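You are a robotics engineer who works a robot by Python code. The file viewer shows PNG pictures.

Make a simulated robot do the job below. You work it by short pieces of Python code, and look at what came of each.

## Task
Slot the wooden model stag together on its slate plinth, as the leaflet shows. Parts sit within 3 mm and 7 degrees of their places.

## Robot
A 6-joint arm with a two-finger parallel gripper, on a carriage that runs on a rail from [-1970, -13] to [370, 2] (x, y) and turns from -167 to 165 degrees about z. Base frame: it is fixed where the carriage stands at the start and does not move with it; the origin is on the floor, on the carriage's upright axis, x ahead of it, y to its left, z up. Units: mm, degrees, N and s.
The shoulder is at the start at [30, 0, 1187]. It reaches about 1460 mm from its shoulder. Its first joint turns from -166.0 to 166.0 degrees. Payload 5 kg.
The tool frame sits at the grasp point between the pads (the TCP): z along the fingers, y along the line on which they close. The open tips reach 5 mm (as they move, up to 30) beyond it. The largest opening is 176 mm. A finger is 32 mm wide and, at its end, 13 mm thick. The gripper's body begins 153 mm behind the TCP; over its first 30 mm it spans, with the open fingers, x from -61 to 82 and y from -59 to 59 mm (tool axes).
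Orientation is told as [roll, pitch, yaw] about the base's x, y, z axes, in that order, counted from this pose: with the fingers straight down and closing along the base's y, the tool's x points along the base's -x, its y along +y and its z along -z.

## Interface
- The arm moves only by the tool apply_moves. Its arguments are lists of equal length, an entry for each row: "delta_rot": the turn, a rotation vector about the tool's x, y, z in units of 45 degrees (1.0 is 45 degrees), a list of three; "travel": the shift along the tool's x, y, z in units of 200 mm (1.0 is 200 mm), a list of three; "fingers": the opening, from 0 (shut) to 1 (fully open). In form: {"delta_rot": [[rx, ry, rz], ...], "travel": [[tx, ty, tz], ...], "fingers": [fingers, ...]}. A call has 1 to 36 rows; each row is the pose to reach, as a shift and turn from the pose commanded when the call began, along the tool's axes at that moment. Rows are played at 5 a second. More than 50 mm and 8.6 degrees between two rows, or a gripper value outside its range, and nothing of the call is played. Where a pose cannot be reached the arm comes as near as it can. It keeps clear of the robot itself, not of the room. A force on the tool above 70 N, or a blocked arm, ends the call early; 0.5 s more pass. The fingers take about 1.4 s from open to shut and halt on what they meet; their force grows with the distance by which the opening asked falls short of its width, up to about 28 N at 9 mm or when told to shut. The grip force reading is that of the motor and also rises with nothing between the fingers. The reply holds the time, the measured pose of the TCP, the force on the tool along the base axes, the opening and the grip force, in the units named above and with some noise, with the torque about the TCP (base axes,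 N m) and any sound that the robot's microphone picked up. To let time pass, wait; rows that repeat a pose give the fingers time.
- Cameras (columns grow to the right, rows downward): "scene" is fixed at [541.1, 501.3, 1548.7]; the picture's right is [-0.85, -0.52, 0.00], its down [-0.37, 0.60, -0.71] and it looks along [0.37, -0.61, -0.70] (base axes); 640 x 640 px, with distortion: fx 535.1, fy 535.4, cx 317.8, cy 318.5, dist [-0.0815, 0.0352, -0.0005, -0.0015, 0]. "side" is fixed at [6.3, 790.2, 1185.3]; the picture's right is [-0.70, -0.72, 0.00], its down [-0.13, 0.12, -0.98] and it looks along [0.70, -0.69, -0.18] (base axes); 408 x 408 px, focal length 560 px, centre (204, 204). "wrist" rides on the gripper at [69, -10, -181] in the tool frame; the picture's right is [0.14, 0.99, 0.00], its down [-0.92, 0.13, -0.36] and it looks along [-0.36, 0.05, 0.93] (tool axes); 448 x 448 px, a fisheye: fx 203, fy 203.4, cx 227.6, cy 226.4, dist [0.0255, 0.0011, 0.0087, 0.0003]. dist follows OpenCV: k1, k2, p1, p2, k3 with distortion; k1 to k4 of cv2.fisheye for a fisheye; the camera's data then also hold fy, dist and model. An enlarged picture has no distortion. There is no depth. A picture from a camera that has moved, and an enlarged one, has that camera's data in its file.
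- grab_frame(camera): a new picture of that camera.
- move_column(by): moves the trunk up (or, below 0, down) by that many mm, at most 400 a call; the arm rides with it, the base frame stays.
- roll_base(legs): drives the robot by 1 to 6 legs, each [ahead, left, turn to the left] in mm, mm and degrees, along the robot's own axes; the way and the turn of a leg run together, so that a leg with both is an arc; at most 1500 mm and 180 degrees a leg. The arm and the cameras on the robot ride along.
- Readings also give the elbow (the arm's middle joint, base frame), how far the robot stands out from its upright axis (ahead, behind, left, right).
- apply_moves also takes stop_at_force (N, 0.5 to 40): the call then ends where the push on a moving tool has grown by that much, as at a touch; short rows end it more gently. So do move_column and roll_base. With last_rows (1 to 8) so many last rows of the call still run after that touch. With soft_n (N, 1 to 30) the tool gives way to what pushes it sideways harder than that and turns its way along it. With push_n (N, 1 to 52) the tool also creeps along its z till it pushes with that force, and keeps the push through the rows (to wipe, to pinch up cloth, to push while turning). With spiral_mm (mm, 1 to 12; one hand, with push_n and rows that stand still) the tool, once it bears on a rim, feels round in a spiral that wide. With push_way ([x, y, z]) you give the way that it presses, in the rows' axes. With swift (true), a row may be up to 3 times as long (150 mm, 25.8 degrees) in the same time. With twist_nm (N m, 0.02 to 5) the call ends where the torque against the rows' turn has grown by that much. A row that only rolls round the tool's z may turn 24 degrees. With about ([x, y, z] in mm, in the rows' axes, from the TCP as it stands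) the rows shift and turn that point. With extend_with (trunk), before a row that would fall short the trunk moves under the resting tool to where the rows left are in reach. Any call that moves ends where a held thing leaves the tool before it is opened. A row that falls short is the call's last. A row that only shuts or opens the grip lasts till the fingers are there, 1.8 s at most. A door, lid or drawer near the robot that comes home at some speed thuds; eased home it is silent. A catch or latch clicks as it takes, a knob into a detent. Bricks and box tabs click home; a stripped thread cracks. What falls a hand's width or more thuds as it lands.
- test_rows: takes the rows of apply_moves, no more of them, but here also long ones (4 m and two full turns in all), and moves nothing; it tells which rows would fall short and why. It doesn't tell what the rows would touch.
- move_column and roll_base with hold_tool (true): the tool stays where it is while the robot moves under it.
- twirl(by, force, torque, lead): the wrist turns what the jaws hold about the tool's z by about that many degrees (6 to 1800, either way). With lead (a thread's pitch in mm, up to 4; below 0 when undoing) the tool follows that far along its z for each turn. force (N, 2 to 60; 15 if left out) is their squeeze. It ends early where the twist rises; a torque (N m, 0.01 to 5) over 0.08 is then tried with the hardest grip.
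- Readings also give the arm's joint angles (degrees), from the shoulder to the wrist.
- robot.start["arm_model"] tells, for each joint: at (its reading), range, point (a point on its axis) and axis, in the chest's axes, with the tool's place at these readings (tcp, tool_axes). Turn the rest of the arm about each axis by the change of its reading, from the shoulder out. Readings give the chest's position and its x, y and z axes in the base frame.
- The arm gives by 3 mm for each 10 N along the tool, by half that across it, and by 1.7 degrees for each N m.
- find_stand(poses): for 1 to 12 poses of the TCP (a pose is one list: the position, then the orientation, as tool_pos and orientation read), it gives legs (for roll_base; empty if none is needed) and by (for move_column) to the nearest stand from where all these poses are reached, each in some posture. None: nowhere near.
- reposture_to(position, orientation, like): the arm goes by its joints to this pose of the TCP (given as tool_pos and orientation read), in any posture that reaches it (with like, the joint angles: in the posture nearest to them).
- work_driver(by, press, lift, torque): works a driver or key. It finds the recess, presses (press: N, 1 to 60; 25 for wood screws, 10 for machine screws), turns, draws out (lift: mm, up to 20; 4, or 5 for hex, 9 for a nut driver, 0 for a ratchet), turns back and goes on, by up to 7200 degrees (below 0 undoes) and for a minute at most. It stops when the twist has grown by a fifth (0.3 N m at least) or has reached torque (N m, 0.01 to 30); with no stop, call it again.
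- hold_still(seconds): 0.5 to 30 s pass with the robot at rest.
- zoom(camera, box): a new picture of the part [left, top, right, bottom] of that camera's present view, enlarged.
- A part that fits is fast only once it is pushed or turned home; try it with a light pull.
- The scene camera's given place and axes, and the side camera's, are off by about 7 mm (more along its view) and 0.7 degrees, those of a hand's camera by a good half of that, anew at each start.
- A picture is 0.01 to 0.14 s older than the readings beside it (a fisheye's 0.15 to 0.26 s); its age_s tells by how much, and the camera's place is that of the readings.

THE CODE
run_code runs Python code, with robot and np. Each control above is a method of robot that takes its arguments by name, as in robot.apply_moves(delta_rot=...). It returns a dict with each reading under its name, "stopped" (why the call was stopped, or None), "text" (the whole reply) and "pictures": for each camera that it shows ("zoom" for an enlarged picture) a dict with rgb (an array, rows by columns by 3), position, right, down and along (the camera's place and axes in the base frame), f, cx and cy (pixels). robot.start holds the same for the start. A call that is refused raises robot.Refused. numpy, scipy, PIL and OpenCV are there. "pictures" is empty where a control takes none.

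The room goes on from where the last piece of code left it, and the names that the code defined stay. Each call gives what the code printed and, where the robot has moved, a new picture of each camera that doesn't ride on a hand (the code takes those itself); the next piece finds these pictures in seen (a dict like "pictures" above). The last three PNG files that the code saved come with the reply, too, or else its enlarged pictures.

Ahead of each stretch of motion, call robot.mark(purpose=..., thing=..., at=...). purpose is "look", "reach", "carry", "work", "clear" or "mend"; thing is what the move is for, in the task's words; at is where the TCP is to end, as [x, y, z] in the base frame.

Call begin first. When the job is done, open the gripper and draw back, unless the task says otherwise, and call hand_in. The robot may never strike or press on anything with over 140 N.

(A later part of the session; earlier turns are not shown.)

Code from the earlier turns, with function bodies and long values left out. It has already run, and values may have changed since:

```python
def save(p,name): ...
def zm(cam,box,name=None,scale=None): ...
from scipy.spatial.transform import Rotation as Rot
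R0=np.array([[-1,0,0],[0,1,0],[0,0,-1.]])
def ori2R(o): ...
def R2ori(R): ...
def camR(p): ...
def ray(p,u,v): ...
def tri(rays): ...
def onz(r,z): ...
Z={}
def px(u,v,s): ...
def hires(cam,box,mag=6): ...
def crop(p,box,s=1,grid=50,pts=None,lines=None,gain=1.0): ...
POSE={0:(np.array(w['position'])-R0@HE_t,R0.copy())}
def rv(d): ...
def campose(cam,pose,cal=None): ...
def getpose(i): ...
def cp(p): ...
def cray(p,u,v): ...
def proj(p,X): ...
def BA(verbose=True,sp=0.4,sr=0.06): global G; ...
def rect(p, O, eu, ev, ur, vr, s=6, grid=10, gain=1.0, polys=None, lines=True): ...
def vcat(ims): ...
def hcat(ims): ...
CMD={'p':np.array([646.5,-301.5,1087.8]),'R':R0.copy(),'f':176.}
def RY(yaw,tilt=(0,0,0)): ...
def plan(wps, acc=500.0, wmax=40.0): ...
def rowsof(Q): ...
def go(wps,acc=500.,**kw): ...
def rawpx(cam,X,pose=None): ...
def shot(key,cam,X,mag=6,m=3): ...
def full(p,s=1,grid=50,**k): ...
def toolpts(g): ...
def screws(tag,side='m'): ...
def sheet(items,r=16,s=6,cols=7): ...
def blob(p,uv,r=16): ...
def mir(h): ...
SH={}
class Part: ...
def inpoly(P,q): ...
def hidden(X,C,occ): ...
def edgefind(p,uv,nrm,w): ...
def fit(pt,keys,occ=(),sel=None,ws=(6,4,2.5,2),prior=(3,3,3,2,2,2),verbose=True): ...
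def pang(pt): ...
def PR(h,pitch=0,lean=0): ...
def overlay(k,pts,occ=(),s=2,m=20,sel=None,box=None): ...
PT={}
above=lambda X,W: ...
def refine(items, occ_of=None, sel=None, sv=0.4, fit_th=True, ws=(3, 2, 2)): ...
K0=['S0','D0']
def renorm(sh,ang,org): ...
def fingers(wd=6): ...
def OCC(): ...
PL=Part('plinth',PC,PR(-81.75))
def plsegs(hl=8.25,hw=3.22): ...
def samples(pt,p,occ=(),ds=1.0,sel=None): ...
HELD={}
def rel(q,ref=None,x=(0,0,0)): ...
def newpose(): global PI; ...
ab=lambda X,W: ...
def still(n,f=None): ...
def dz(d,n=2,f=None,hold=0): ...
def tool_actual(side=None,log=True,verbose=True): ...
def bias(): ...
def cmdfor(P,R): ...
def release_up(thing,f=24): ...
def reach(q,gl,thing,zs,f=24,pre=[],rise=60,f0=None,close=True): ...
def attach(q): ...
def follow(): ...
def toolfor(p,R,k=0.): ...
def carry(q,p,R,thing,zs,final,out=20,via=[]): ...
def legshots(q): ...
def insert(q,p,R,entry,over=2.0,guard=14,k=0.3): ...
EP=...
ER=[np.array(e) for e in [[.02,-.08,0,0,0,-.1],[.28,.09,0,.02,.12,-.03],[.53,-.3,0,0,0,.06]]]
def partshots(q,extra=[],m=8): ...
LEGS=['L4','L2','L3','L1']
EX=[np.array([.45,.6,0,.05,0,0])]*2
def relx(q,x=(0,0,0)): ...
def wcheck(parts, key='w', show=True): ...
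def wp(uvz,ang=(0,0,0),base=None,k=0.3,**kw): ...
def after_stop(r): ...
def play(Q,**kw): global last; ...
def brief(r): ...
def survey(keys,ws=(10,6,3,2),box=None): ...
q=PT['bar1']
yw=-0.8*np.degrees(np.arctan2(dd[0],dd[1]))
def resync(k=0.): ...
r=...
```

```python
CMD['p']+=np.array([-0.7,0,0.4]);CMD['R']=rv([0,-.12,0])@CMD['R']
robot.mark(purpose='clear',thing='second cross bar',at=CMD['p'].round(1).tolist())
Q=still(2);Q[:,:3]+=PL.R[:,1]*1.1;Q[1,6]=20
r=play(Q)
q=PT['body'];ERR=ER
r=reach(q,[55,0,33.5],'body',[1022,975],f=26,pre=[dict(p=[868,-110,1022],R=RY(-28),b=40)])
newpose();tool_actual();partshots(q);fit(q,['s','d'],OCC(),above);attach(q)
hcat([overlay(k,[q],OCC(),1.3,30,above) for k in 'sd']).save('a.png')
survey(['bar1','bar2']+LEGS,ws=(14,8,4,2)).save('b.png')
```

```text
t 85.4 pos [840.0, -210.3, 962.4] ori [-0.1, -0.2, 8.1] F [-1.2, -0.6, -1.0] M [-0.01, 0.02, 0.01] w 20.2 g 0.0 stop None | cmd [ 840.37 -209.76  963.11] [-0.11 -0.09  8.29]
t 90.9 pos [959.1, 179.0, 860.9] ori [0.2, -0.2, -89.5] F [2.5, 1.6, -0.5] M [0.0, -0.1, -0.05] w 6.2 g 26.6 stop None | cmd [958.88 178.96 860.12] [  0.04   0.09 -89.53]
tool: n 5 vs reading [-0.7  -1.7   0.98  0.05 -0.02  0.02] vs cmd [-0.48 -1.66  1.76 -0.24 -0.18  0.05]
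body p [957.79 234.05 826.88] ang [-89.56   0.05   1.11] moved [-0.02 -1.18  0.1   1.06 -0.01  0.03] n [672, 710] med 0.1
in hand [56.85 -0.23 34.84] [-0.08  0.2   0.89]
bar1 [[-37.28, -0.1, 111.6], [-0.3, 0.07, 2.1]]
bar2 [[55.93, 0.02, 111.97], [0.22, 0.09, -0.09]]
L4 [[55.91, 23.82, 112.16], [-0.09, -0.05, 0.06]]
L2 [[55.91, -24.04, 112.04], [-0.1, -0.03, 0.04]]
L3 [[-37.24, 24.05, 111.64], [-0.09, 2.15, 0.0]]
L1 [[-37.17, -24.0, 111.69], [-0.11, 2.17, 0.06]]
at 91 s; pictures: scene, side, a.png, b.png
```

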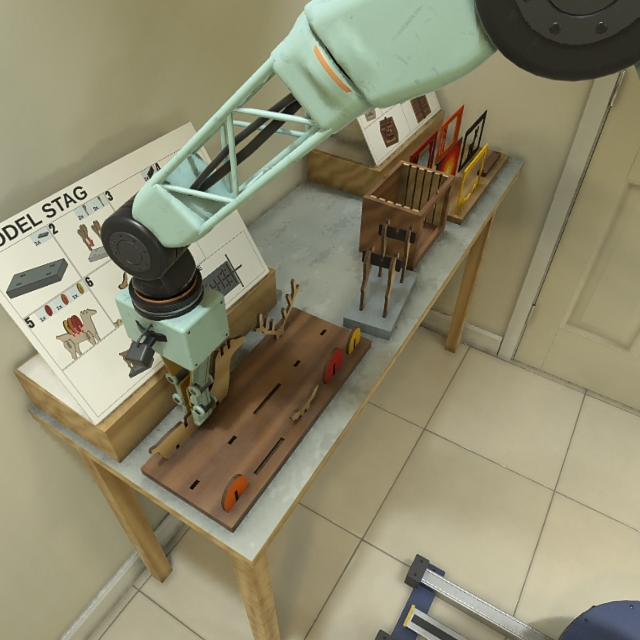

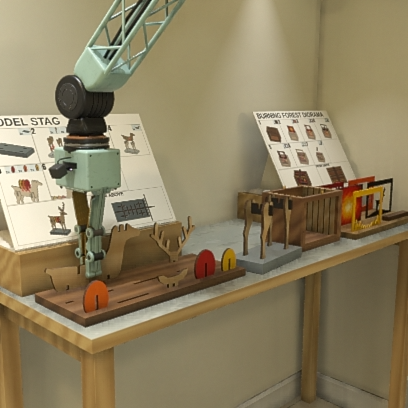

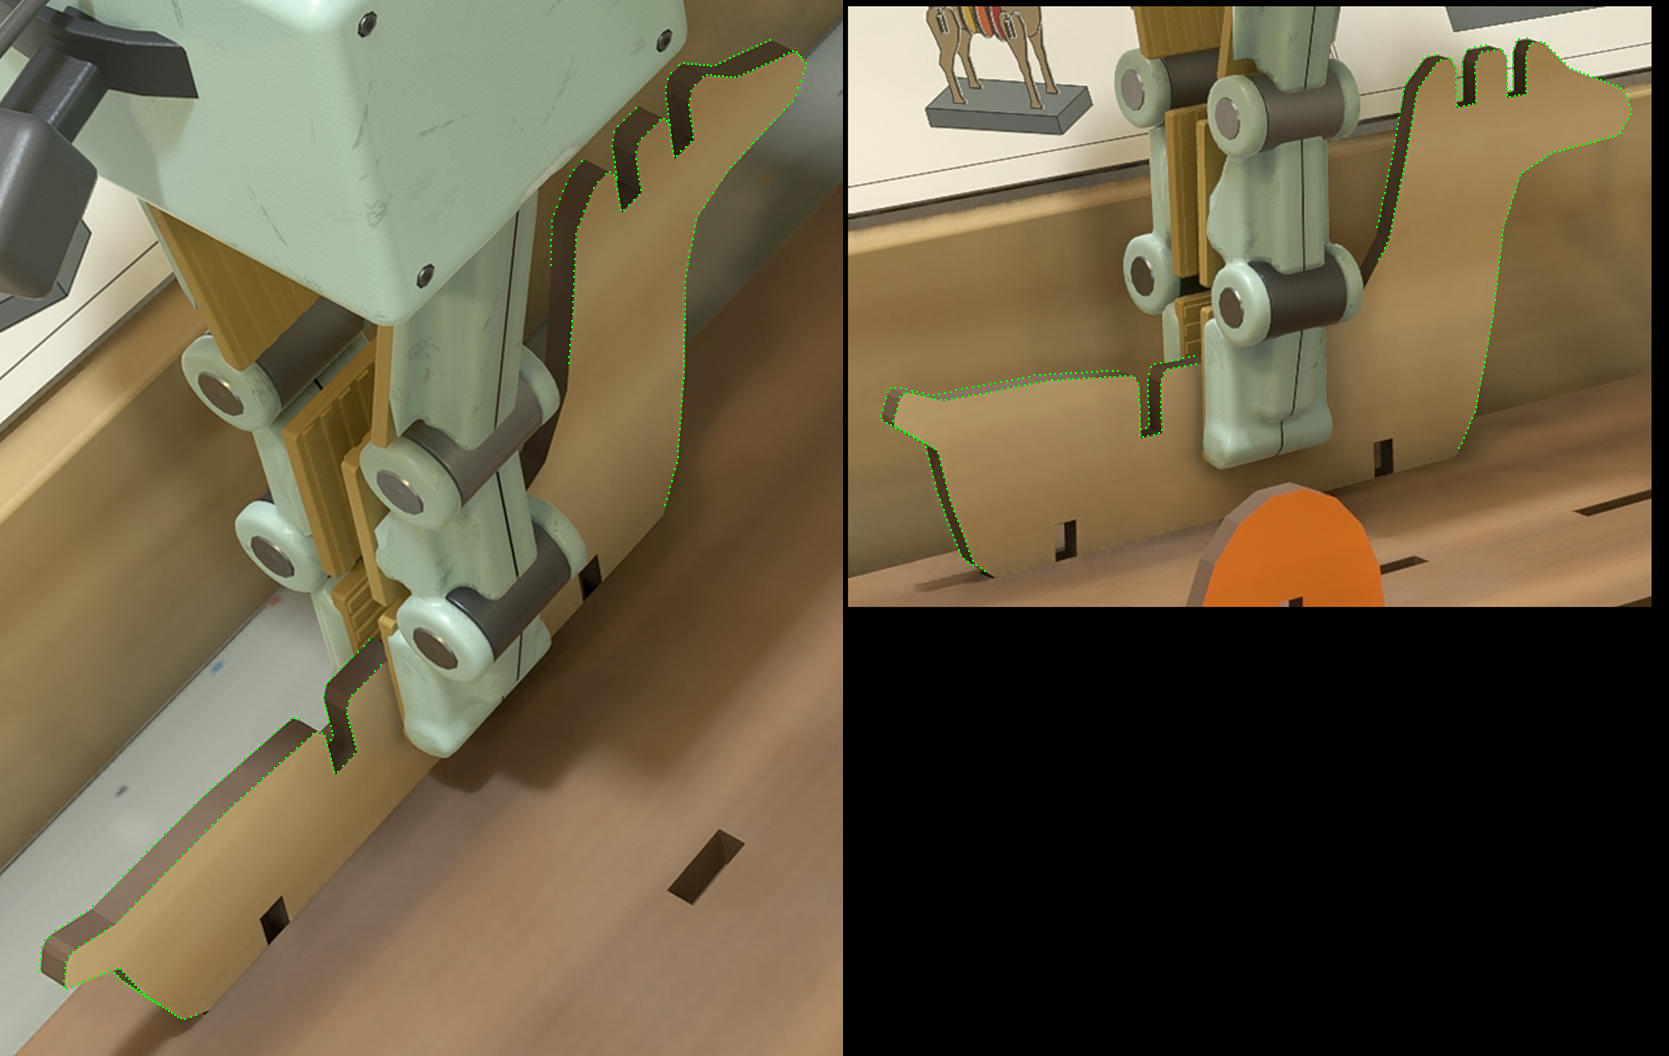

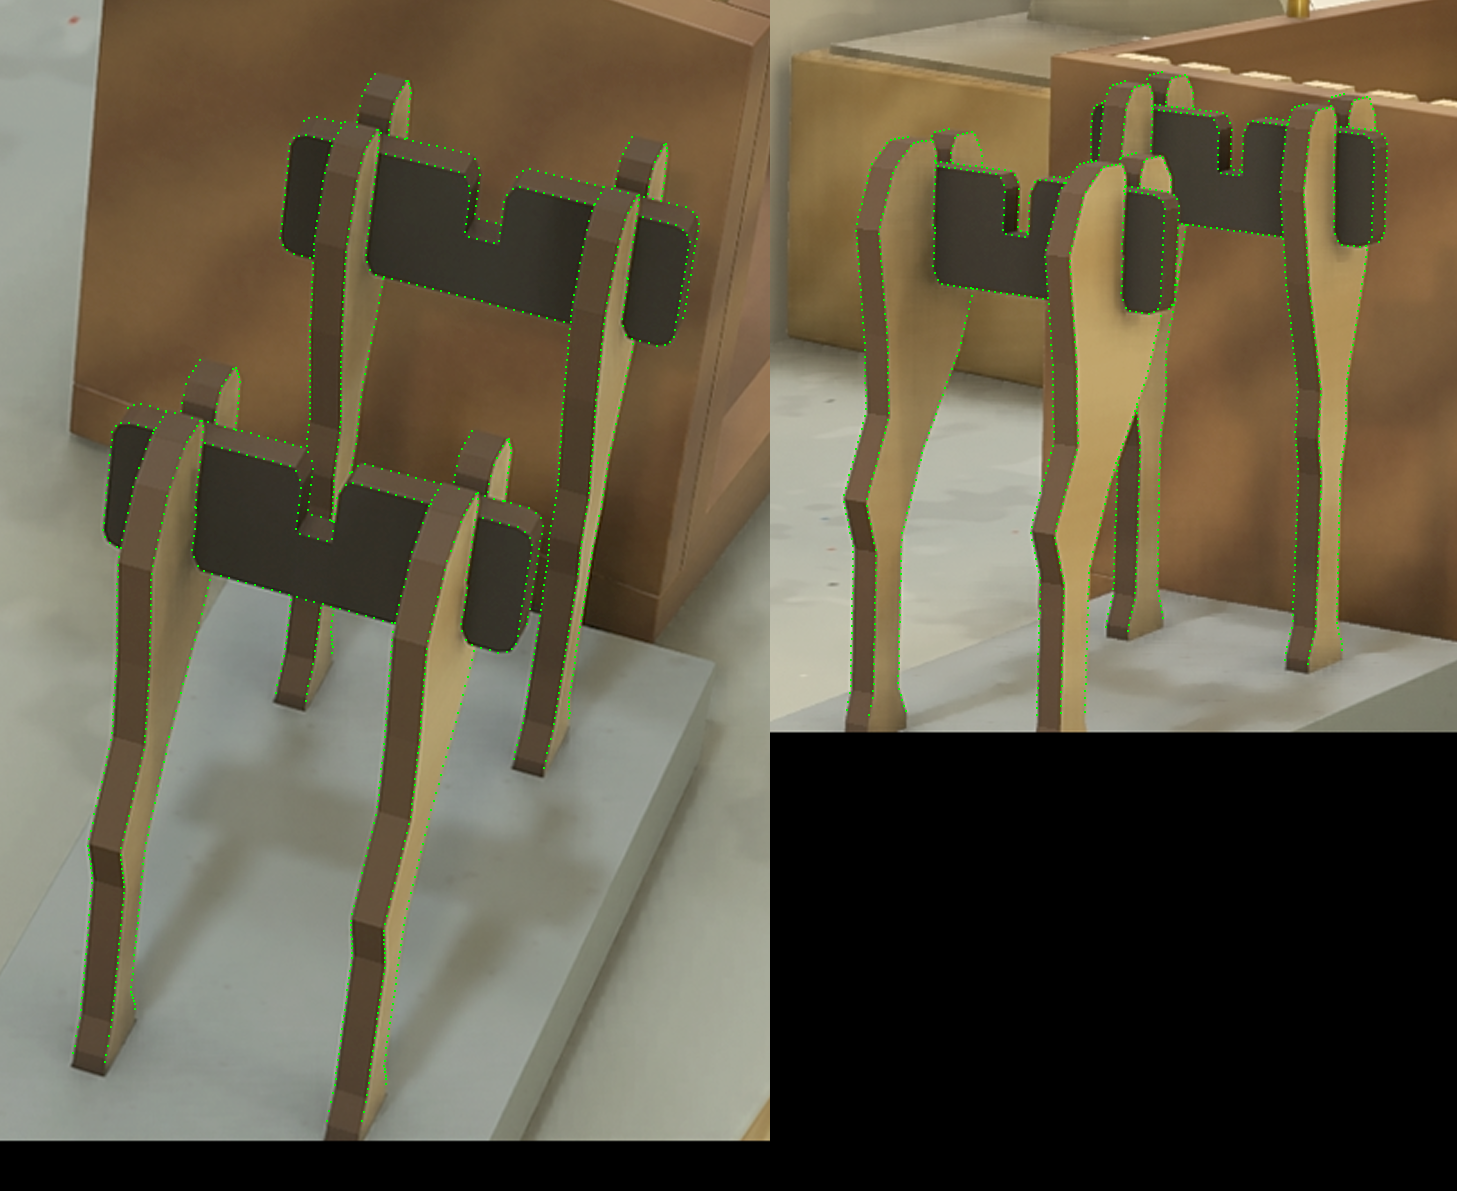

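```python
d=np.array([-.5,-.9,.8]);CMD['p']+=d;ER[-1][:3]-=d
HELD['R']=R0@PR(-.1,0.2,0.3);HELD['p'][1]=-0.3;ERR=EP
t=toolfor(PL.W([-38,0,152]),PL.R@PR(0,-3.5,0))
robot.mark(purpose='carry',thing='body',at=toolfor(PL.W([-42,0,113]),PL.R)['p'].round(1).tolist())
p=CMD['p']
r=go([dict(p=p+[.7,0,20],v=50),dict(p=p+[-10,0,165],v=170,b=50),dict(p=t['p']+[0,0,32],R=t['R'],v=200,b=20),dict(p=t['p'],v=60)],acc=350)
newpose();tool_actual();follow();partshots(q,[PL.W([-42,0,90]),PL.W([56,-37,90])]);fit(q,['s','d'],OCC(),lambda X,W:X[:,2]>-9,ws=(10,6,3,2));attach(q);print(np.round(rel(q),2).tolist())
hcat([overlay(k,[q],OCC(),1.4,90) for k in 'sd']).save('a.png')
rect(Z['d'],q.W([0,-3,0]),q.R[:,0],q.R[:,2],[-40,140],[-35,20],9,5,gain=1.3,lines=False).save('b.png')
```

```text
t 95.5 pos [850.4, -266.7, 1013.8] ori [-0.6, -3.9, -81.8] F [-0.6, 0.1, -0.4] M [-0.03, -0.02, 0.0] w 6.2 g 26.6 stop None | cmd [ 848.47 -268.24 1015.21] [ -0.34  -3.77 -81.66]
tool: n 8 vs reading [-1.26 -0.68  0.71  0.02  0.01  0.08] vs cmd [ 0.67  0.87 -0.7  -0.14  0.25 -0.08]
body p [ 840.42 -213.92  975.82] ang [-81.69  -3.66  -0.22] moved [ 0.2  -0.26 -0.1   0.09  0.02  0.13] n [306, 520] med 0.11
in hand [56.65 -0.56 34.94] [0.03 0.22 0.39]
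[[-37.74, -0.22, 151.08], [0.1, -3.66, -0.22]]
at 95 s; pictures: scene, side, a.png, b.png
```

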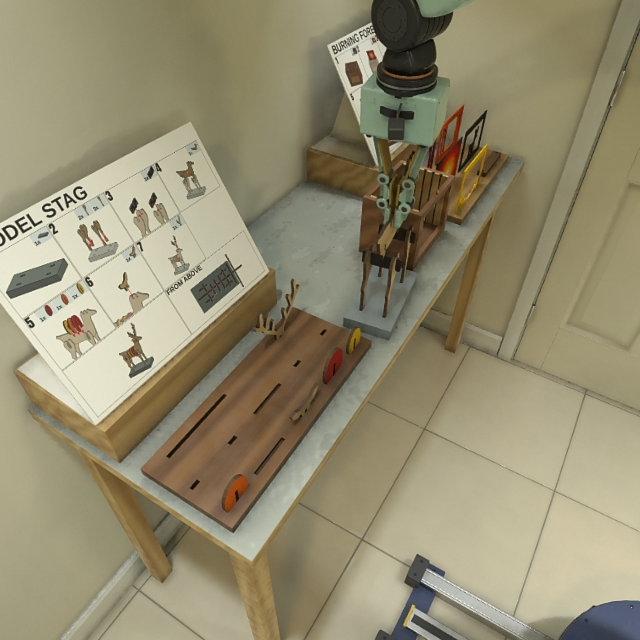

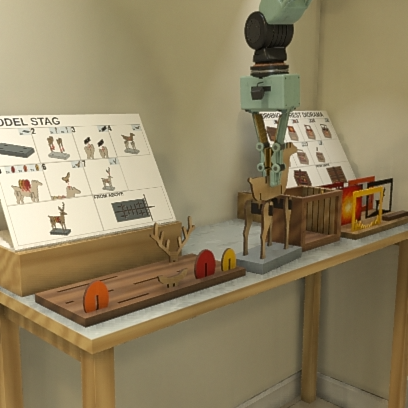

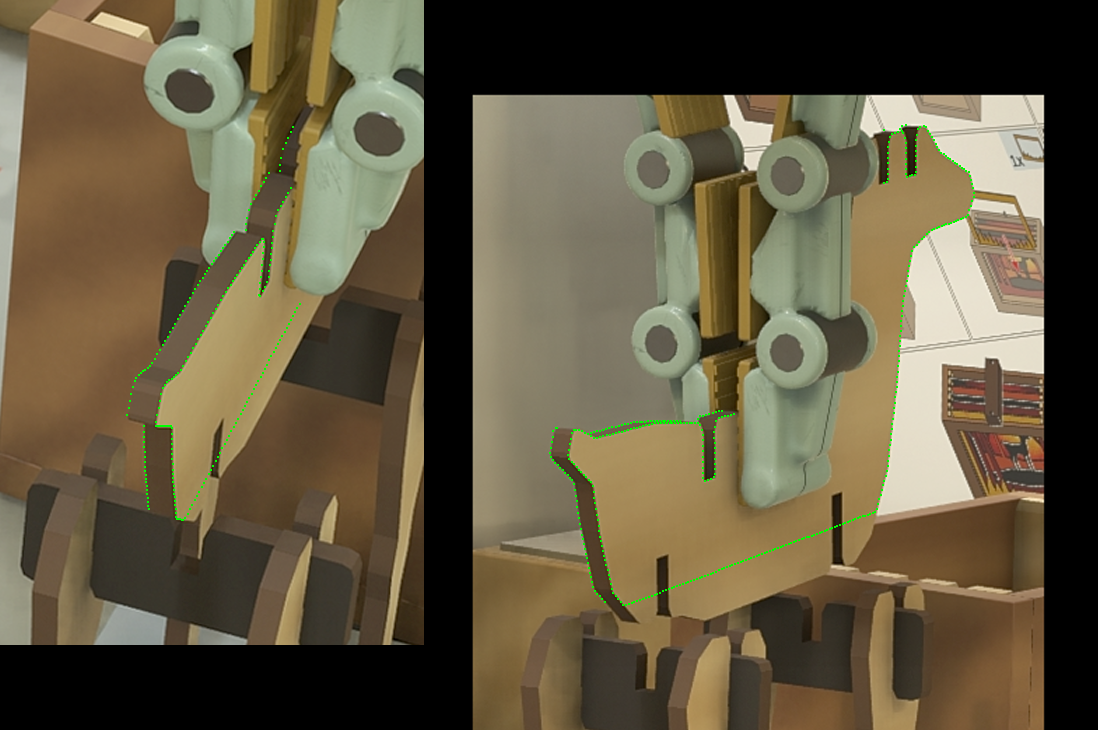

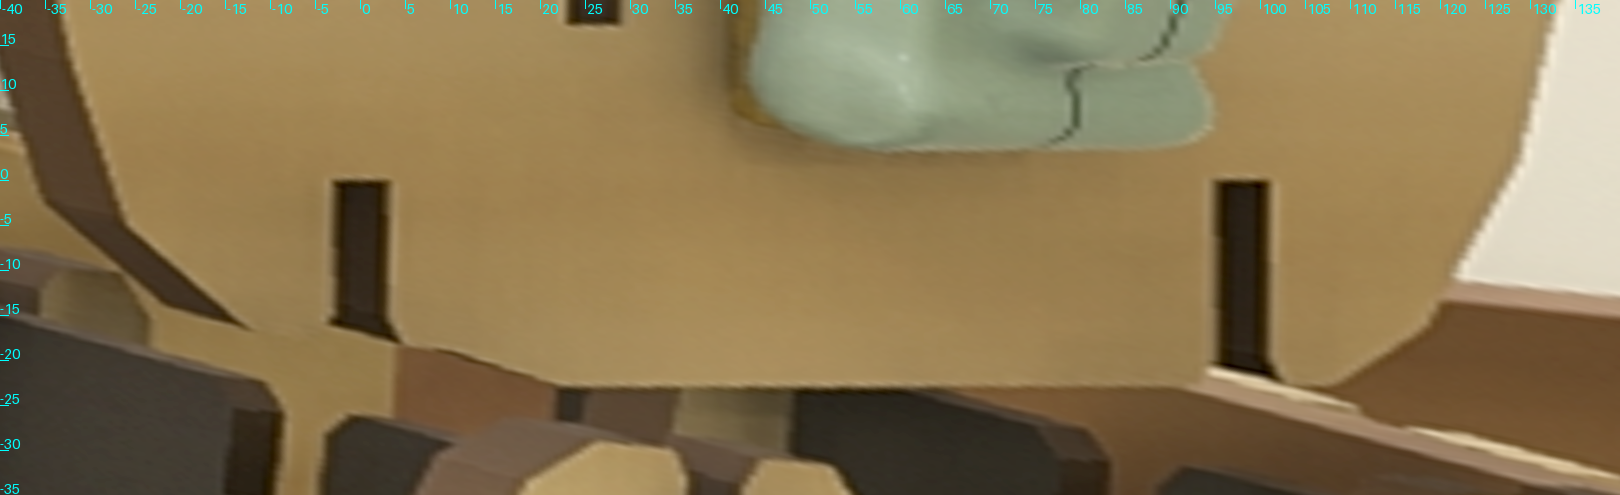

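```python
SH['body']=np.vstack([SH['body'][:-1],[(-12,-17),(-4.8,-17.6),(-3.2,-14.7),(-3.2,0),(3.2,0),(3.2,-15.4),(4.8,-18.5),(9,-19),(22,-23),(93.2,-23),(94.8,-20),(94.8,0),(101.2,0),(101.2,-20),(102.8,-23),(108,-23),(118,-17)]])
fit(q,['s','d'],OCC());attach(q)
for k in ['bar1','bar2']:fit(PT[k],['s','d'],OCC(),verbose=False);print(k,relx(PT[k]))
def wh(u,z,th,**kw):
    o=np.array([u,0,z])-PR(0,th,0)@np.array([0,0,-18.]);return wp(o,(0,th,0),PL.R,**kw)
r=go([wh(-33.5,128.5,-6.5,v=16,b=1),wh(-33.5,121.5,-7,v=10,b=1),wh(-37.25,115.5,-7,v=12,b=1),wh(-37.25,109.4,-7,v=8),wh(-42,109.3,-7,v=8),wh(-42,108,-2,v=7),
      wp([-42,0,114.5],base=PL.R,v=16),wp([-42,0,111.2],base=PL.R,v=10)],acc=60,stop_at_force=6)
newpose();tool_actual(log=False);follow()
BIG=PL.W([[u,v,z] for u in(-90,75) for v in(-38,38) for z in (20,160)]+[[140,0,215]])
survey(['body','bar1','bar2']+LEGS,ws=(16,10,5,3,2),box=BIG).save('a.png')
if r['stopped']:resync()
```

```text
body p [ 840.42 -213.93  975.85] ang [-81.69  -3.67  -0.2 ] moved [ 0.01  0.    0.03  0.01 -0.01  0.  ] n [438, 758] med 0.13
in hand [56.64 -0.56 34.92] [0.03 0.21 0.41]
bar1 [[-37.12, -0.01, 111.58], [-0.28, 0.05, 2.09]]
bar2 [[55.93, 0.03, 111.99], [0.22, 0.06, -0.09]]
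t 101.3 pos [849.1, -265.4, 973.1] ori [-0.3, -0.2, -81.6] F [0.8, 0.4, 5.0] M [0.13, 0.02, -0.06] w 6.2 g 26.5 stop None | cmd [ 848.32 -266.3   971.34] [ -0.32  -0.22 -81.77]
tool: n 7 vs reading [-0.51 -0.23 -0.64  0.02 -0.12 -0.02] vs cmd [ 0.27  0.67  1.13  0.04 -0.14  0.15]
body [[-41.78, 0.0, 112.63], [0.11, -0.03, 0.11]]
bar1 [[-41.61, 0.21, 111.79], [-0.01, 0.02, 0.08]]
bar2 [[56.34, 0.39, 111.88], [-0.05, 0.0, 0.02]]
L4 [[49.33, 22.74, 127.21], [26.99, -4.44, 0.38]]
L2 [[56.58, -23.78, 111.95], [-0.24, 0.32, -0.13]]
L3 [[-41.32, 24.42, 111.87], [0.08, 0.22, -0.14]]
L1 [[-41.3, -23.94, 111.9], [-0.05, 0.29, -0.01]]
at 101 s; pictures: scene, side, a.png
```

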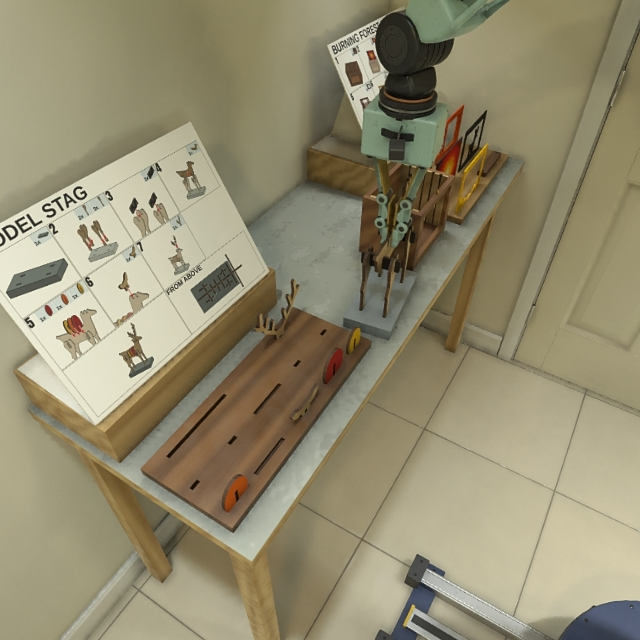

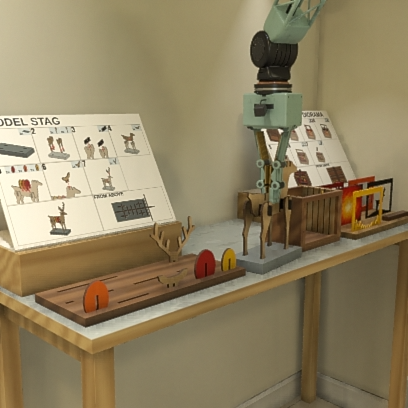

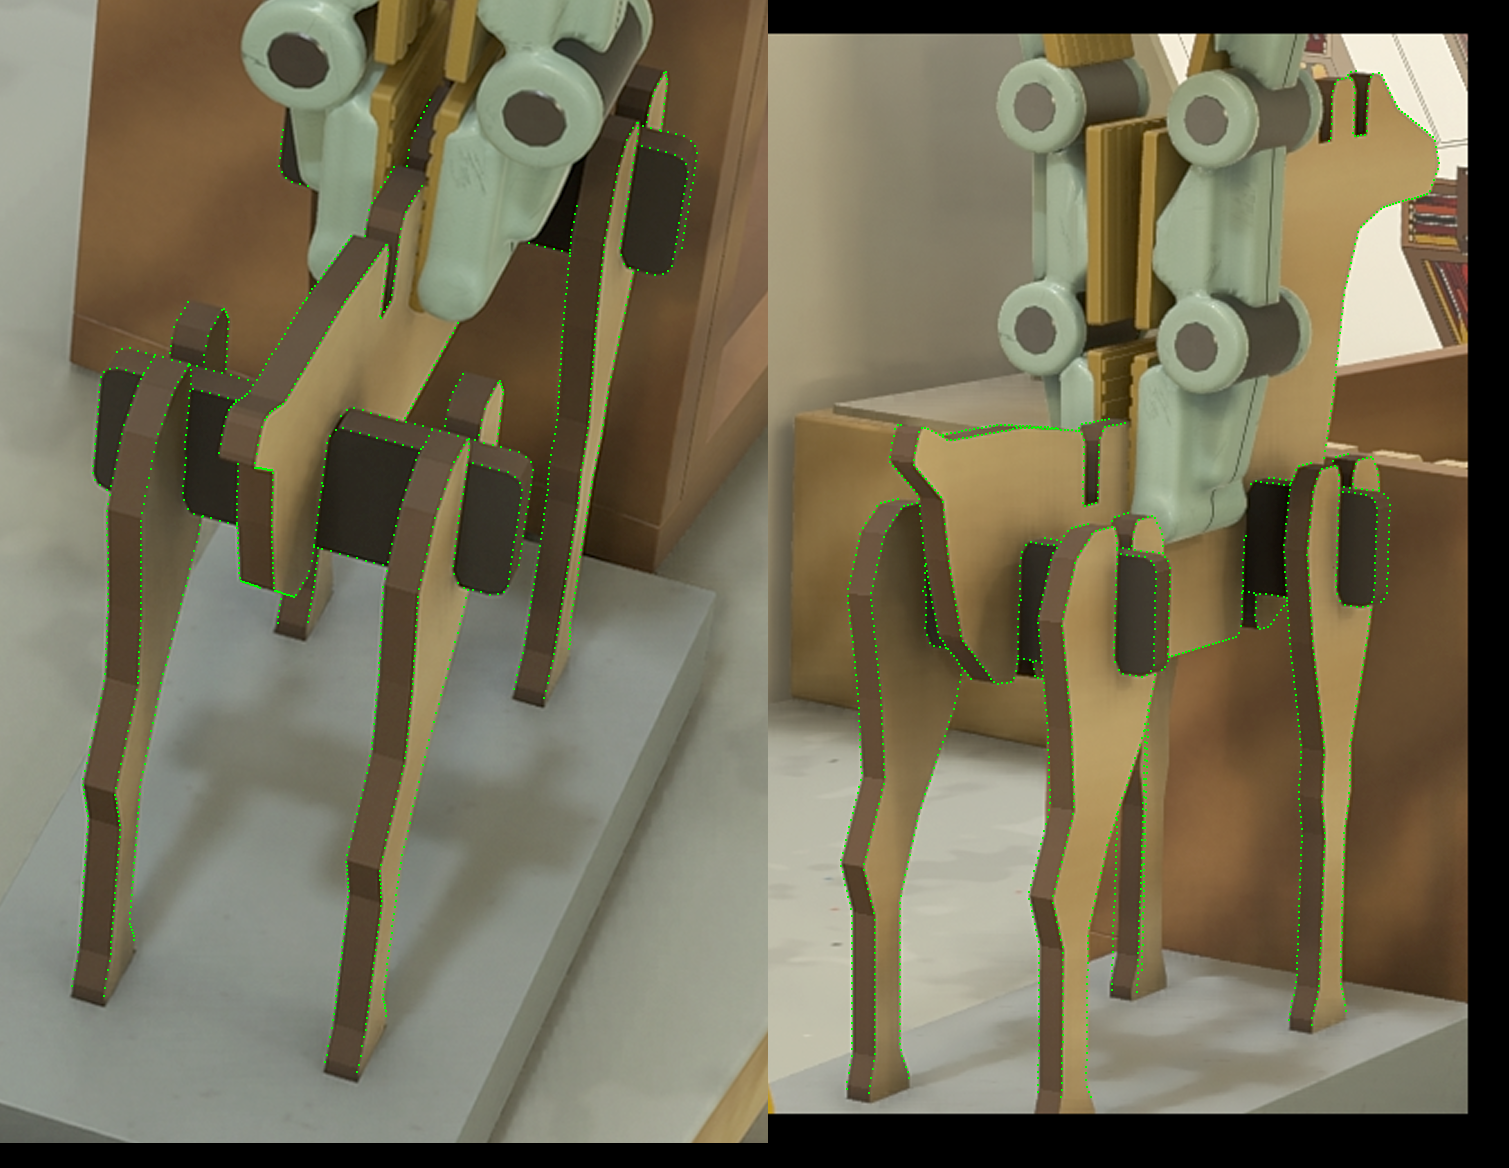

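```python
PT['L4'].p=PL.W([56,24,112]);PT['L4'].R=PL.R.copy()
def rib(a,b):
    h=[(a*np.cos(t),-10+b*np.sin(t)) for t in np.radians([80,60,40,20,0,-20,-40,-60])];zb=-10-b*np.sin(np.radians(80))
    return np.array(mir(h+[(5.2,zb+.3),(3.2,zb+3),(3.2,0)]))
SH['yellow']=rib(22,33);SH['orange']=rib(26,36);SH['red']=rib(30,39)
SH['ears']=np.array(mir([(8,14.4),(16,15.3),(27,22.5),(40,23),(36,12),(26.5,4),(13,2),(13,-13),(3.2,-13),(3.2,0)]),float)
a=np.array([(60,840),(68.4,848),(63.5,870.5),(66.3,874),(70.7,871.5),(75,854),(88,866),(80,892),(82.5,896.3),(87,893.5),(93.2,874.5),(100.3,888.5),(98.6,914.5),(102.5,918),(106,914.5),(108,889),(114,893.5),(119,893),(118.5,888),(101,874),(95.3,862.5),(62.4,831.5)])-[50.4,819.7]
SH['antlers']=np.array(mir([tuple(x) for x in a]+[(12,-10),(3.2,-10),(3.2,0)]))
for k,(x,y,z) in dict(yellow=(829.4,-97.7,842.4),orange=(827.1,253.7,845),red=(829,-23,847.6),ears=(828.3,69,823.9),antlers=(960.7,-49.9,820.1)).items():
    PT[k]=Part(k,[x,y,z],PR(-89.65));fit(PT[k],['S0','D0'],[],above,ws=(5,3,2,2))
for k in ['ears','antlers']: refine([(PT[k],['S0'] if k=='antlers' else K0)],[],above,fit_th=False)
hcat([overlay('S0',[PT[k] for k in ['yellow','red','ears','antlers']],[],1.5,20,above),overlay('D0',[PT[k] for k in ['orange']],[],2,20,above)]).save('a.png')
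print(SH['ears'].round(1).tolist());print(SH['antlers'].round(1).tolist())
```

```text
yellow p [829.24 -97.71 842.36] ang [-89.7    0.08  -0.09] moved [ 0.01 -0.16 -0.04 -0.09  0.08 -0.05] n [229, 221] med 0.1
orange p [827.1  253.82 845.04] ang [-89.64   0.03  -0.01] moved [-0.12  0.    0.04 -0.01  0.03  0.01] n [288, 279] med 0.09
red p [828.83 -23.34 847.51] ang [-89.65  -0.13   0.06] moved [ 0.34 -0.17 -0.09  0.06 -0.13  0.  ] n [300, 306] med 0.11
ears p [828.26  69.01 823.61] ang [-89.6   -0.     0.13] moved [-0.01 -0.04 -0.29  0.13 -0.    0.05] n [281, 286] med 0.19
antlers p [960.86 -50.28 819.82] ang [-89.67  -0.03   0.02] moved [ 0.38  0.15 -0.28  0.02 -0.03 -0.02] n [934, 676] med 0.24
ears th 6.0 med 0.075
   [828.2   69.08 823.7 ] [-89.66  -0.06  -0.08]
antlers th 6.0 med 0.054
   [960.16 -49.29 820.89] [-89.6    0.05  -0.01]
[[-8.1, 14.2], [-16.0, 15.3], [-27.0, 22.3], [-40.1, 23.3], [-35.9, 12.0], [-25.8, 4.1], [-13.0, 2.0], [-12.2, -13.0], [-3.2, -13.0], [-3.1, 0.0], [3.1, 0.0], [3.1, -13.0], [12.2, -13.0], [13.0, 2.1], [26.1, 4.2], [36.0, 12.1], [40.1, 23.2], [26.9, 22.2], [16.0, 15.2], [8.1, 14.2]]
[[-9.8, 20.2], [-18.0, 28.3], [-13.4, 50.3], [-16.2, 54.5], [-20.5, 51.8], [-24.2, 34.0], [-37.7, 46.2], [-29.5, 71.9], [-31.9, 76.4], [-36.5, 74.0], [-42.7, 54.5], [-50.2, 69.9], [-48.4, 94.5], [-51.7, 98.5], [-55.6, 95.1], [-57.6, 69.1], [-63.6, 73.8], [-68.8, 73.2], [-68.1, 68.2], [-50.9, 54.7], [-45.0, 43.2], [-12.0, 12.6], [-12.0, -10.0], [-3.2, -10.0], [-3.1, -0.0], [3.2, 0.1], [3.1, -10.0], [12.0, -10.0], [12.0, 12.5], [45.0, 43.2], [50.8, 54.6], [68.2, 68.2], [68.8, 73.1], [63.7, 73.7], [57.6, 69.0], [55.5, 95.1], [51.9, 98.6], [48.3, 94.6], [50.2, 69.7], [42.7, 54.5], [36.4, 74.0], [31.8, 76.4], [29.5, 71.9], [37.7, 46.2], [24.3, 33.9], [20.5, 51.8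], [16.2, 54.6], [13.4, 50.3], [18.0, 28.4], [9.8, 20.2]]
at 101 s; pictures: a.png
```

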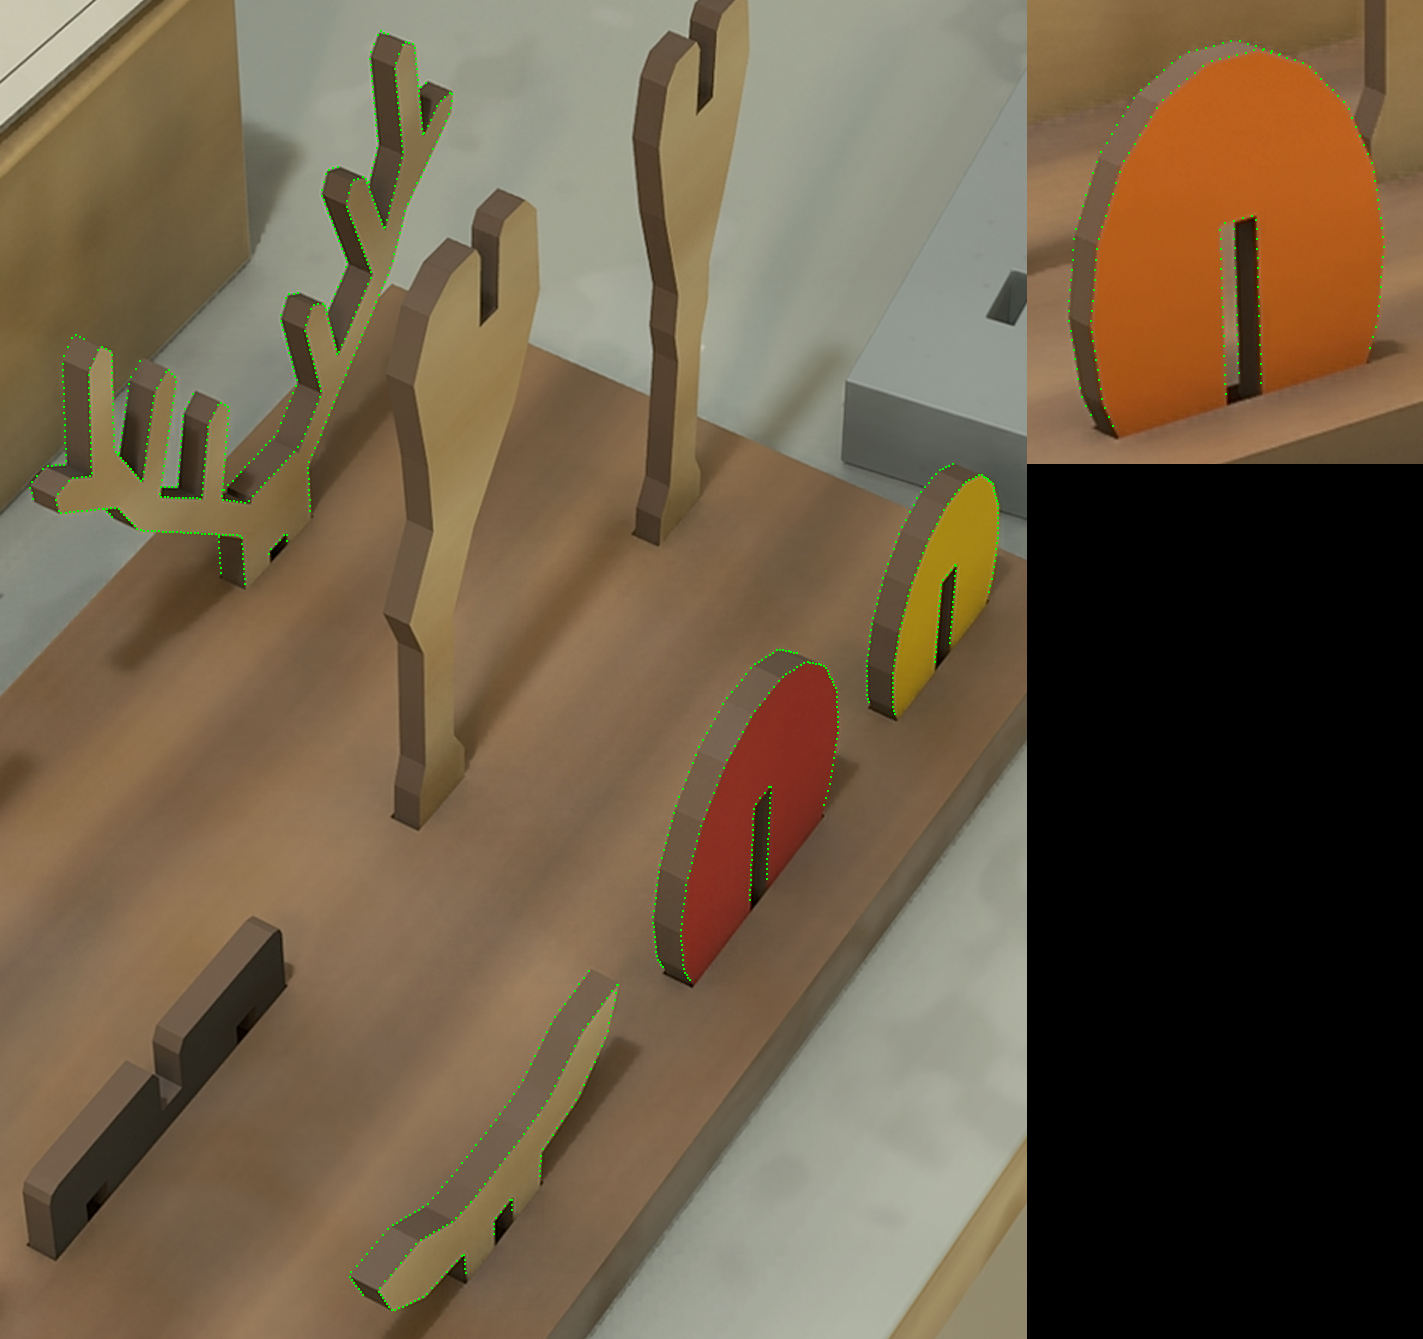

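```python
fit(PT['antlers'],['S0','D0'],[],above,ws=(5,3,2,2))
EP.append(np.array([.27,.67,-.6,.04,-.14,.15]));CMD['p'][2]-=0.4
release_up('body',20)
q=PT['yellow'];ERR=ER
r=reach(q,[0,0,41.0],'yellow rib',[1032,1030],f=22)
newpose();tool_actual();partshots(q);fit(q,['s','d'],OCC(),above,prior=(3,3,3,1,1,1));attach(q)
hcat([overlay(k,[q],OCC(),2.2,60,above) for k in 'sd']).save('a.png')
def survey(keys,ws=(10,6,3,2),box=None):
    bx=BIG if box is None else box;shot('s','scene',bx);shot('d','side',bx)
    for k in keys:
        l=PT[k];fit(l,['s','d'],OCC(),ab,ws=ws if k!='L4' else (4,2),verbose=False,prior=(3,3,3,2,2,2) if k!='L4' else (.3,.3,.05,.2,.2,.05));print(k,relx(l) if abs(l.R[:,0]@PL.R[:,0])<.5 else np.round(rel(l),2).tolist())
    return hcat([overlay(k,[PT[n] for n in keys],OCC(),1.4,40,ab) for k in 'sd'])
survey(['body','bar1','bar2']+LEGS).save('b.png')
```

```text
antlers p [960.85 -50.24 819.79] ang [-89.66  -0.    -0.  ] moved [ 0.95  0.68 -1.1   0.01 -0.06 -0.06] n [945, 677] med 0.1
t 102.2 pos [849.0, -265.4, 973.2] ori [-0.3, -0.3, -81.6] F [-0.4, -0.3, 0.2] M [-0.04, 0.01, 0.02] w 19.9 g 0.1 stop None | cmd [ 848.32 -266.3   970.94] [ -0.32  -0.22 -81.77]
    {'mean force': [-0.28, -0.16, 0.39]}
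t 106.3 pos [830.9, -96.5, 882.7] ori [-0.3, 0.1, -89.6] F [0.6, 0.6, -0.5] M [-0.01, 0.01, 0.0] w 6.1 g 25.8 stop None | cmd [828.91 -97.7  883.13] [ -0.12   0.14 -89.65]
tool: n 8 vs reading [-0.68 -0.04  0.11  0.02 -0.02 -0.  ] vs cmd [ 1.31  1.16 -0.32 -0.02  0.16  0.05]
yellow p [829.56 -98.01 842.29] ang [-89.63  -0.04  -1.14] moved [ 0.3   0.32 -0.07 -1.06 -0.12  0.06] n [112, 157] med 0.13
in hand [-1.54 -0.48 40.52] [-0.03 -0.16 -0.87]
body [[-41.82, -0.08, 112.61], [0.12, 0.01, 0.07]]
bar1 [[-41.67, 0.05, 111.78], [-0.09, 0.01, 0.05]]
bar2 [[56.04, -0.13, 111.8], [-0.28, 0.11, -0.22]]
L4 [[56.0, 24.03, 112.0], [-0.01, -0.02, -0.05]]
L2 [[55.88, -24.32, 111.94], [-0.25, 0.03, 0.1]]
L3 [[-40.78, 24.72, 111.77], [-0.04, -0.06, 0.05]]
L1 [[-41.61, -24.17, 111.9], [-0.1, 0.14, 0.09]]
at 106 s; pictures: scene, side, a.png, b.png
```

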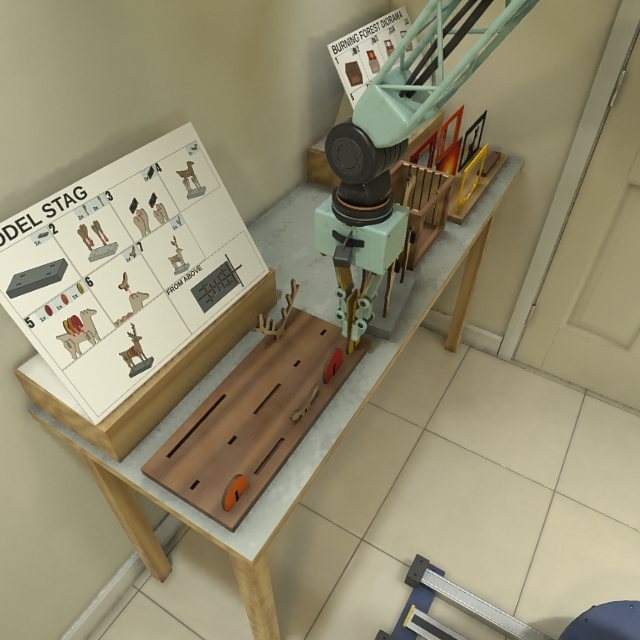

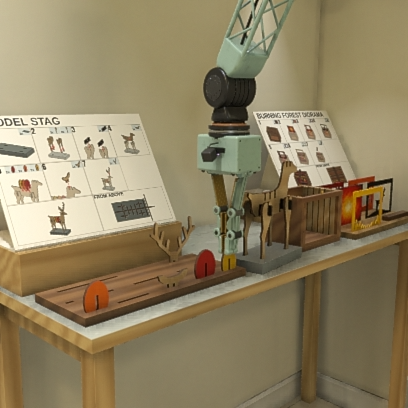

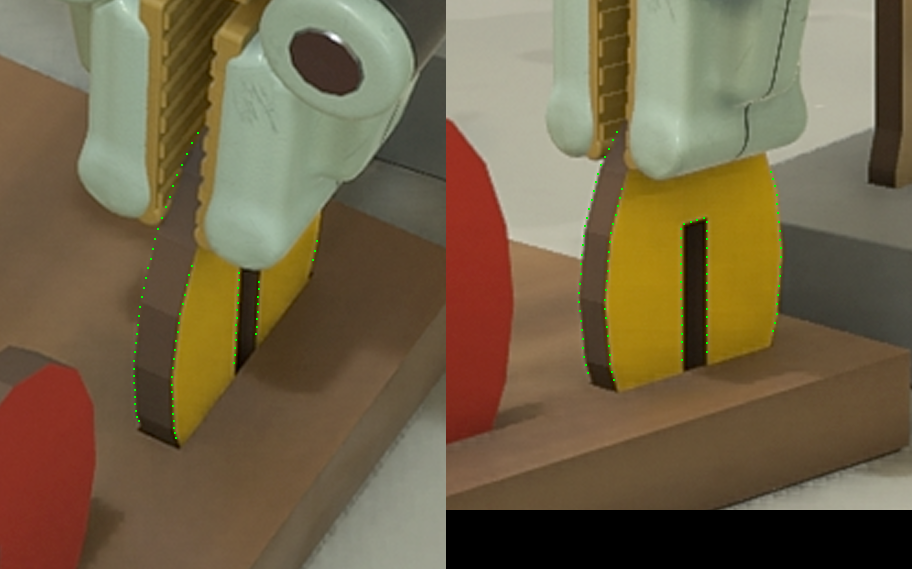

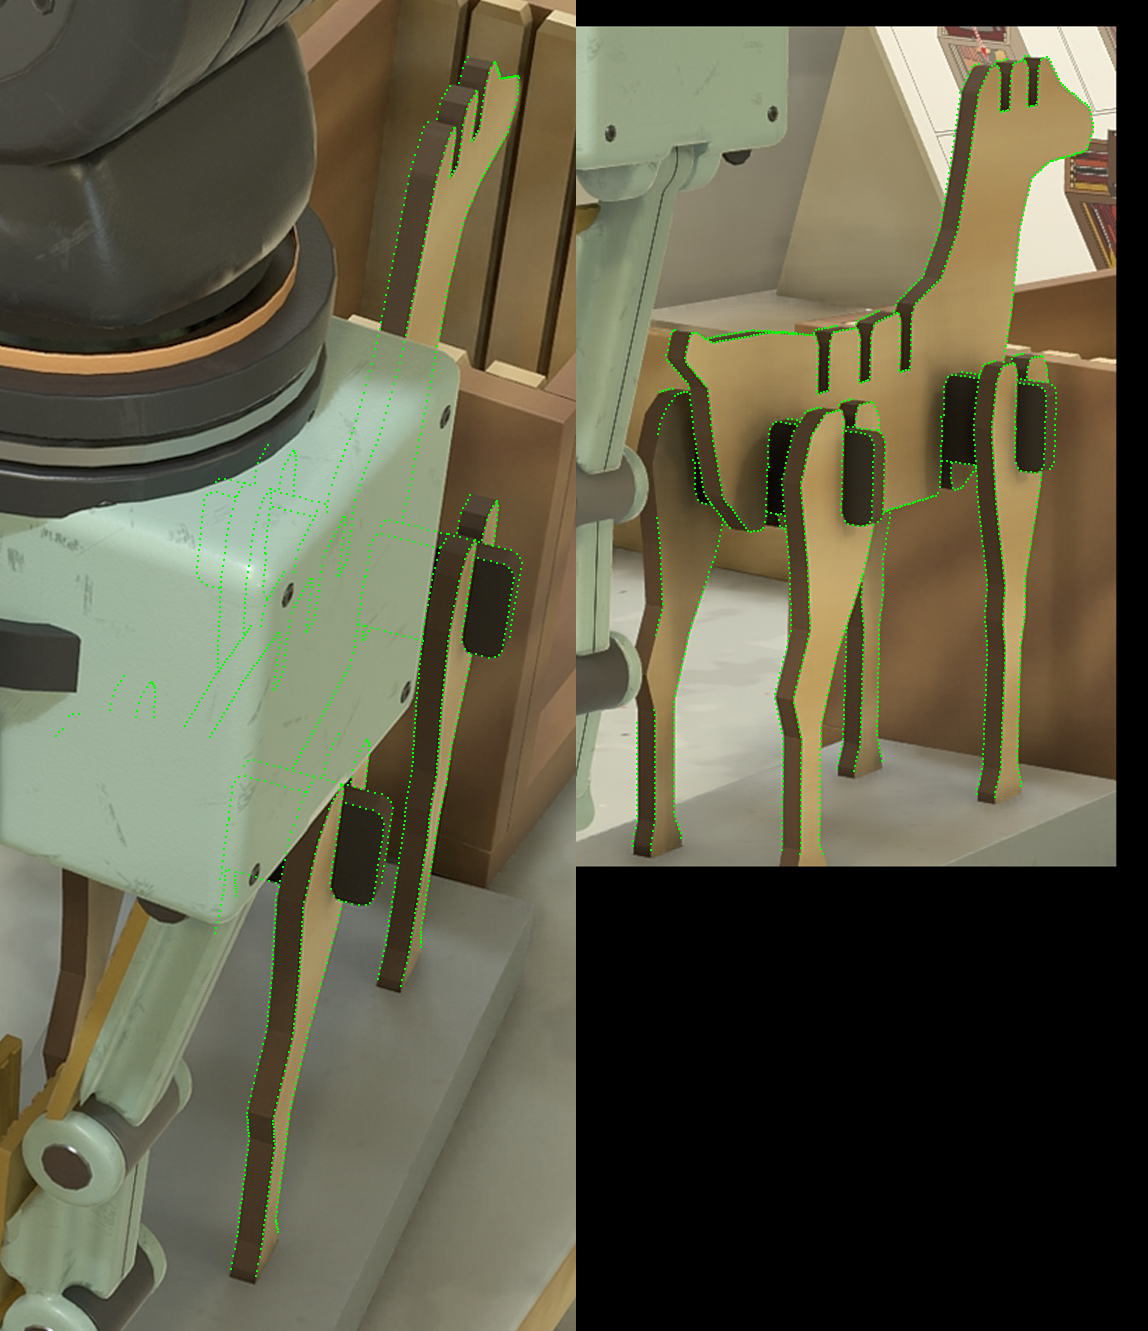

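```python
B=PT['body'];SLOT=dict(yellow=(25.9,17.3),orange=(48.85,17.3),red=(71.85,17.3),ears=(126.65,88.25),antlers=(143.6,88.25))
print(SH['body'][np.abs(SH['body'][:,1]-17.3)<.5].round(2).tolist(),SH['body'][np.abs(SH['body'][:,1]-88.2)<.5].round(2).tolist())
def seat(k,h=0,du=0,dv=0):
    x,z=SLOT[k];return B.W([x+du,dv,z+h]),B.R@rv([0,0,90])
def carry2(q,h,thing,ztr,via,out=18):
    global ERR
    HELD['R']=R0@PR(-.15,Rot.from_matrix(R0@HELD['R']).as_euler('ZYX',degrees=True)[1],0.2);HELD['p'][1]=0.5;ERR=EX
    t=toolfor(*seat(q.shape,h));robot.mark(purpose='carry',thing=thing,at=toolfor(*seat(q.shape,4))['p'].round(1).tolist())
    c=t['p'].copy();c[2]=ztr
    return go([dict(p=CMD['p']+[0,0,out],v=55)]+via+[dict(p=c,R=t['R'],v=200,b=15),dict(p=t['p'],v=60)],acc=400)
def hover_measure(q):
    newpose();tool_actual();follow();x,z=SLOT[q.shape]
    partshots(q,[B.W([[-47,0,-10],[185,0,100],[60,0,-20]])]);fit(q,['s','d'],OCC(),ws=(8,5,3,2));fit(B,['s','d'],OCC(),ws=(6,3,2));attach(q)
    print('part in body frame',(rel(q,B)[0]-[x,0,z]).round(2),relx(q)[1],'body',np.round(rel(B),2).tolist())
    shot('w','wrist',q.W([[0,0,-40],[-30,0,0]]),mag=5)
    im=hcat([overlay(k,[q],OCC(),2,70) for k in 'sd']+[wcheck([q,B]).resize((560,560))]);im.save('h.png')
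EX.append(np.array([-.9,-.2,.3,.05,-.25,-.2]))
r=carry2(q,65,'yellow rib',1082,[dict(p=[829,-100,1084],R=RY(-28),v=200,b=45)])
hover_measure(q)
```

```text
[[75.05, 17.26], [68.66, 17.23], [52.06, 17.24], [45.66, 17.22], [29.11, 17.29], [22.69, 17.2]] [[146.85, 88.13], [140.53, 88.18], [129.88, 88.15], [123.56, 88.14]]
t 110.2 pos [841.2, -233.7, 1059.6] ori [-0.4, 0.0, 8.5] F [-0.4, 0.4, 0.9] M [-0.03, -0.03, 0.0] w 6.1 g 26.2 stop None | cmd [ 842.25 -235.93 1059.89] [-0.23  0.17  8.47]
tool: n 6 vs reading [-0.33 -1.97  0.36  0.03 -0.02 -0.02] vs cmd [-1.38  0.26  0.07 -0.11 -0.21  0.01]
yellow p [ 841.91 -234.89 1019.8 ] ang [ 8.72 -0.21 -1.33] moved [-0.41  0.38  0.36 -1.15 -0.04  0.39] n [246, 286] med 0.15
body p [ 839.93 -209.82  937.37] ang [-81.67   0.01   0.06] moved [-0.04 -0.04  0.02 -0.01  0.    0.  ] n [587, 936] med 0.14
in hand [-1.13  0.88 40.16] [ 0.24 -0.19 -0.95]
part in body frame [-0.83 -1.58 65.14] [0.51, -0.21, -1.33] body [[-41.86, -0.12, 112.63], [0.12, 0.01, 0.06]]
  wrist sees yellow shifted (u,v,z) [1.16 0.26 0.03]
  wrist sees body shifted (u,v,z) [0.24 0.15 0.  ]
at 110 s; pictures: scene, side, h.png
```

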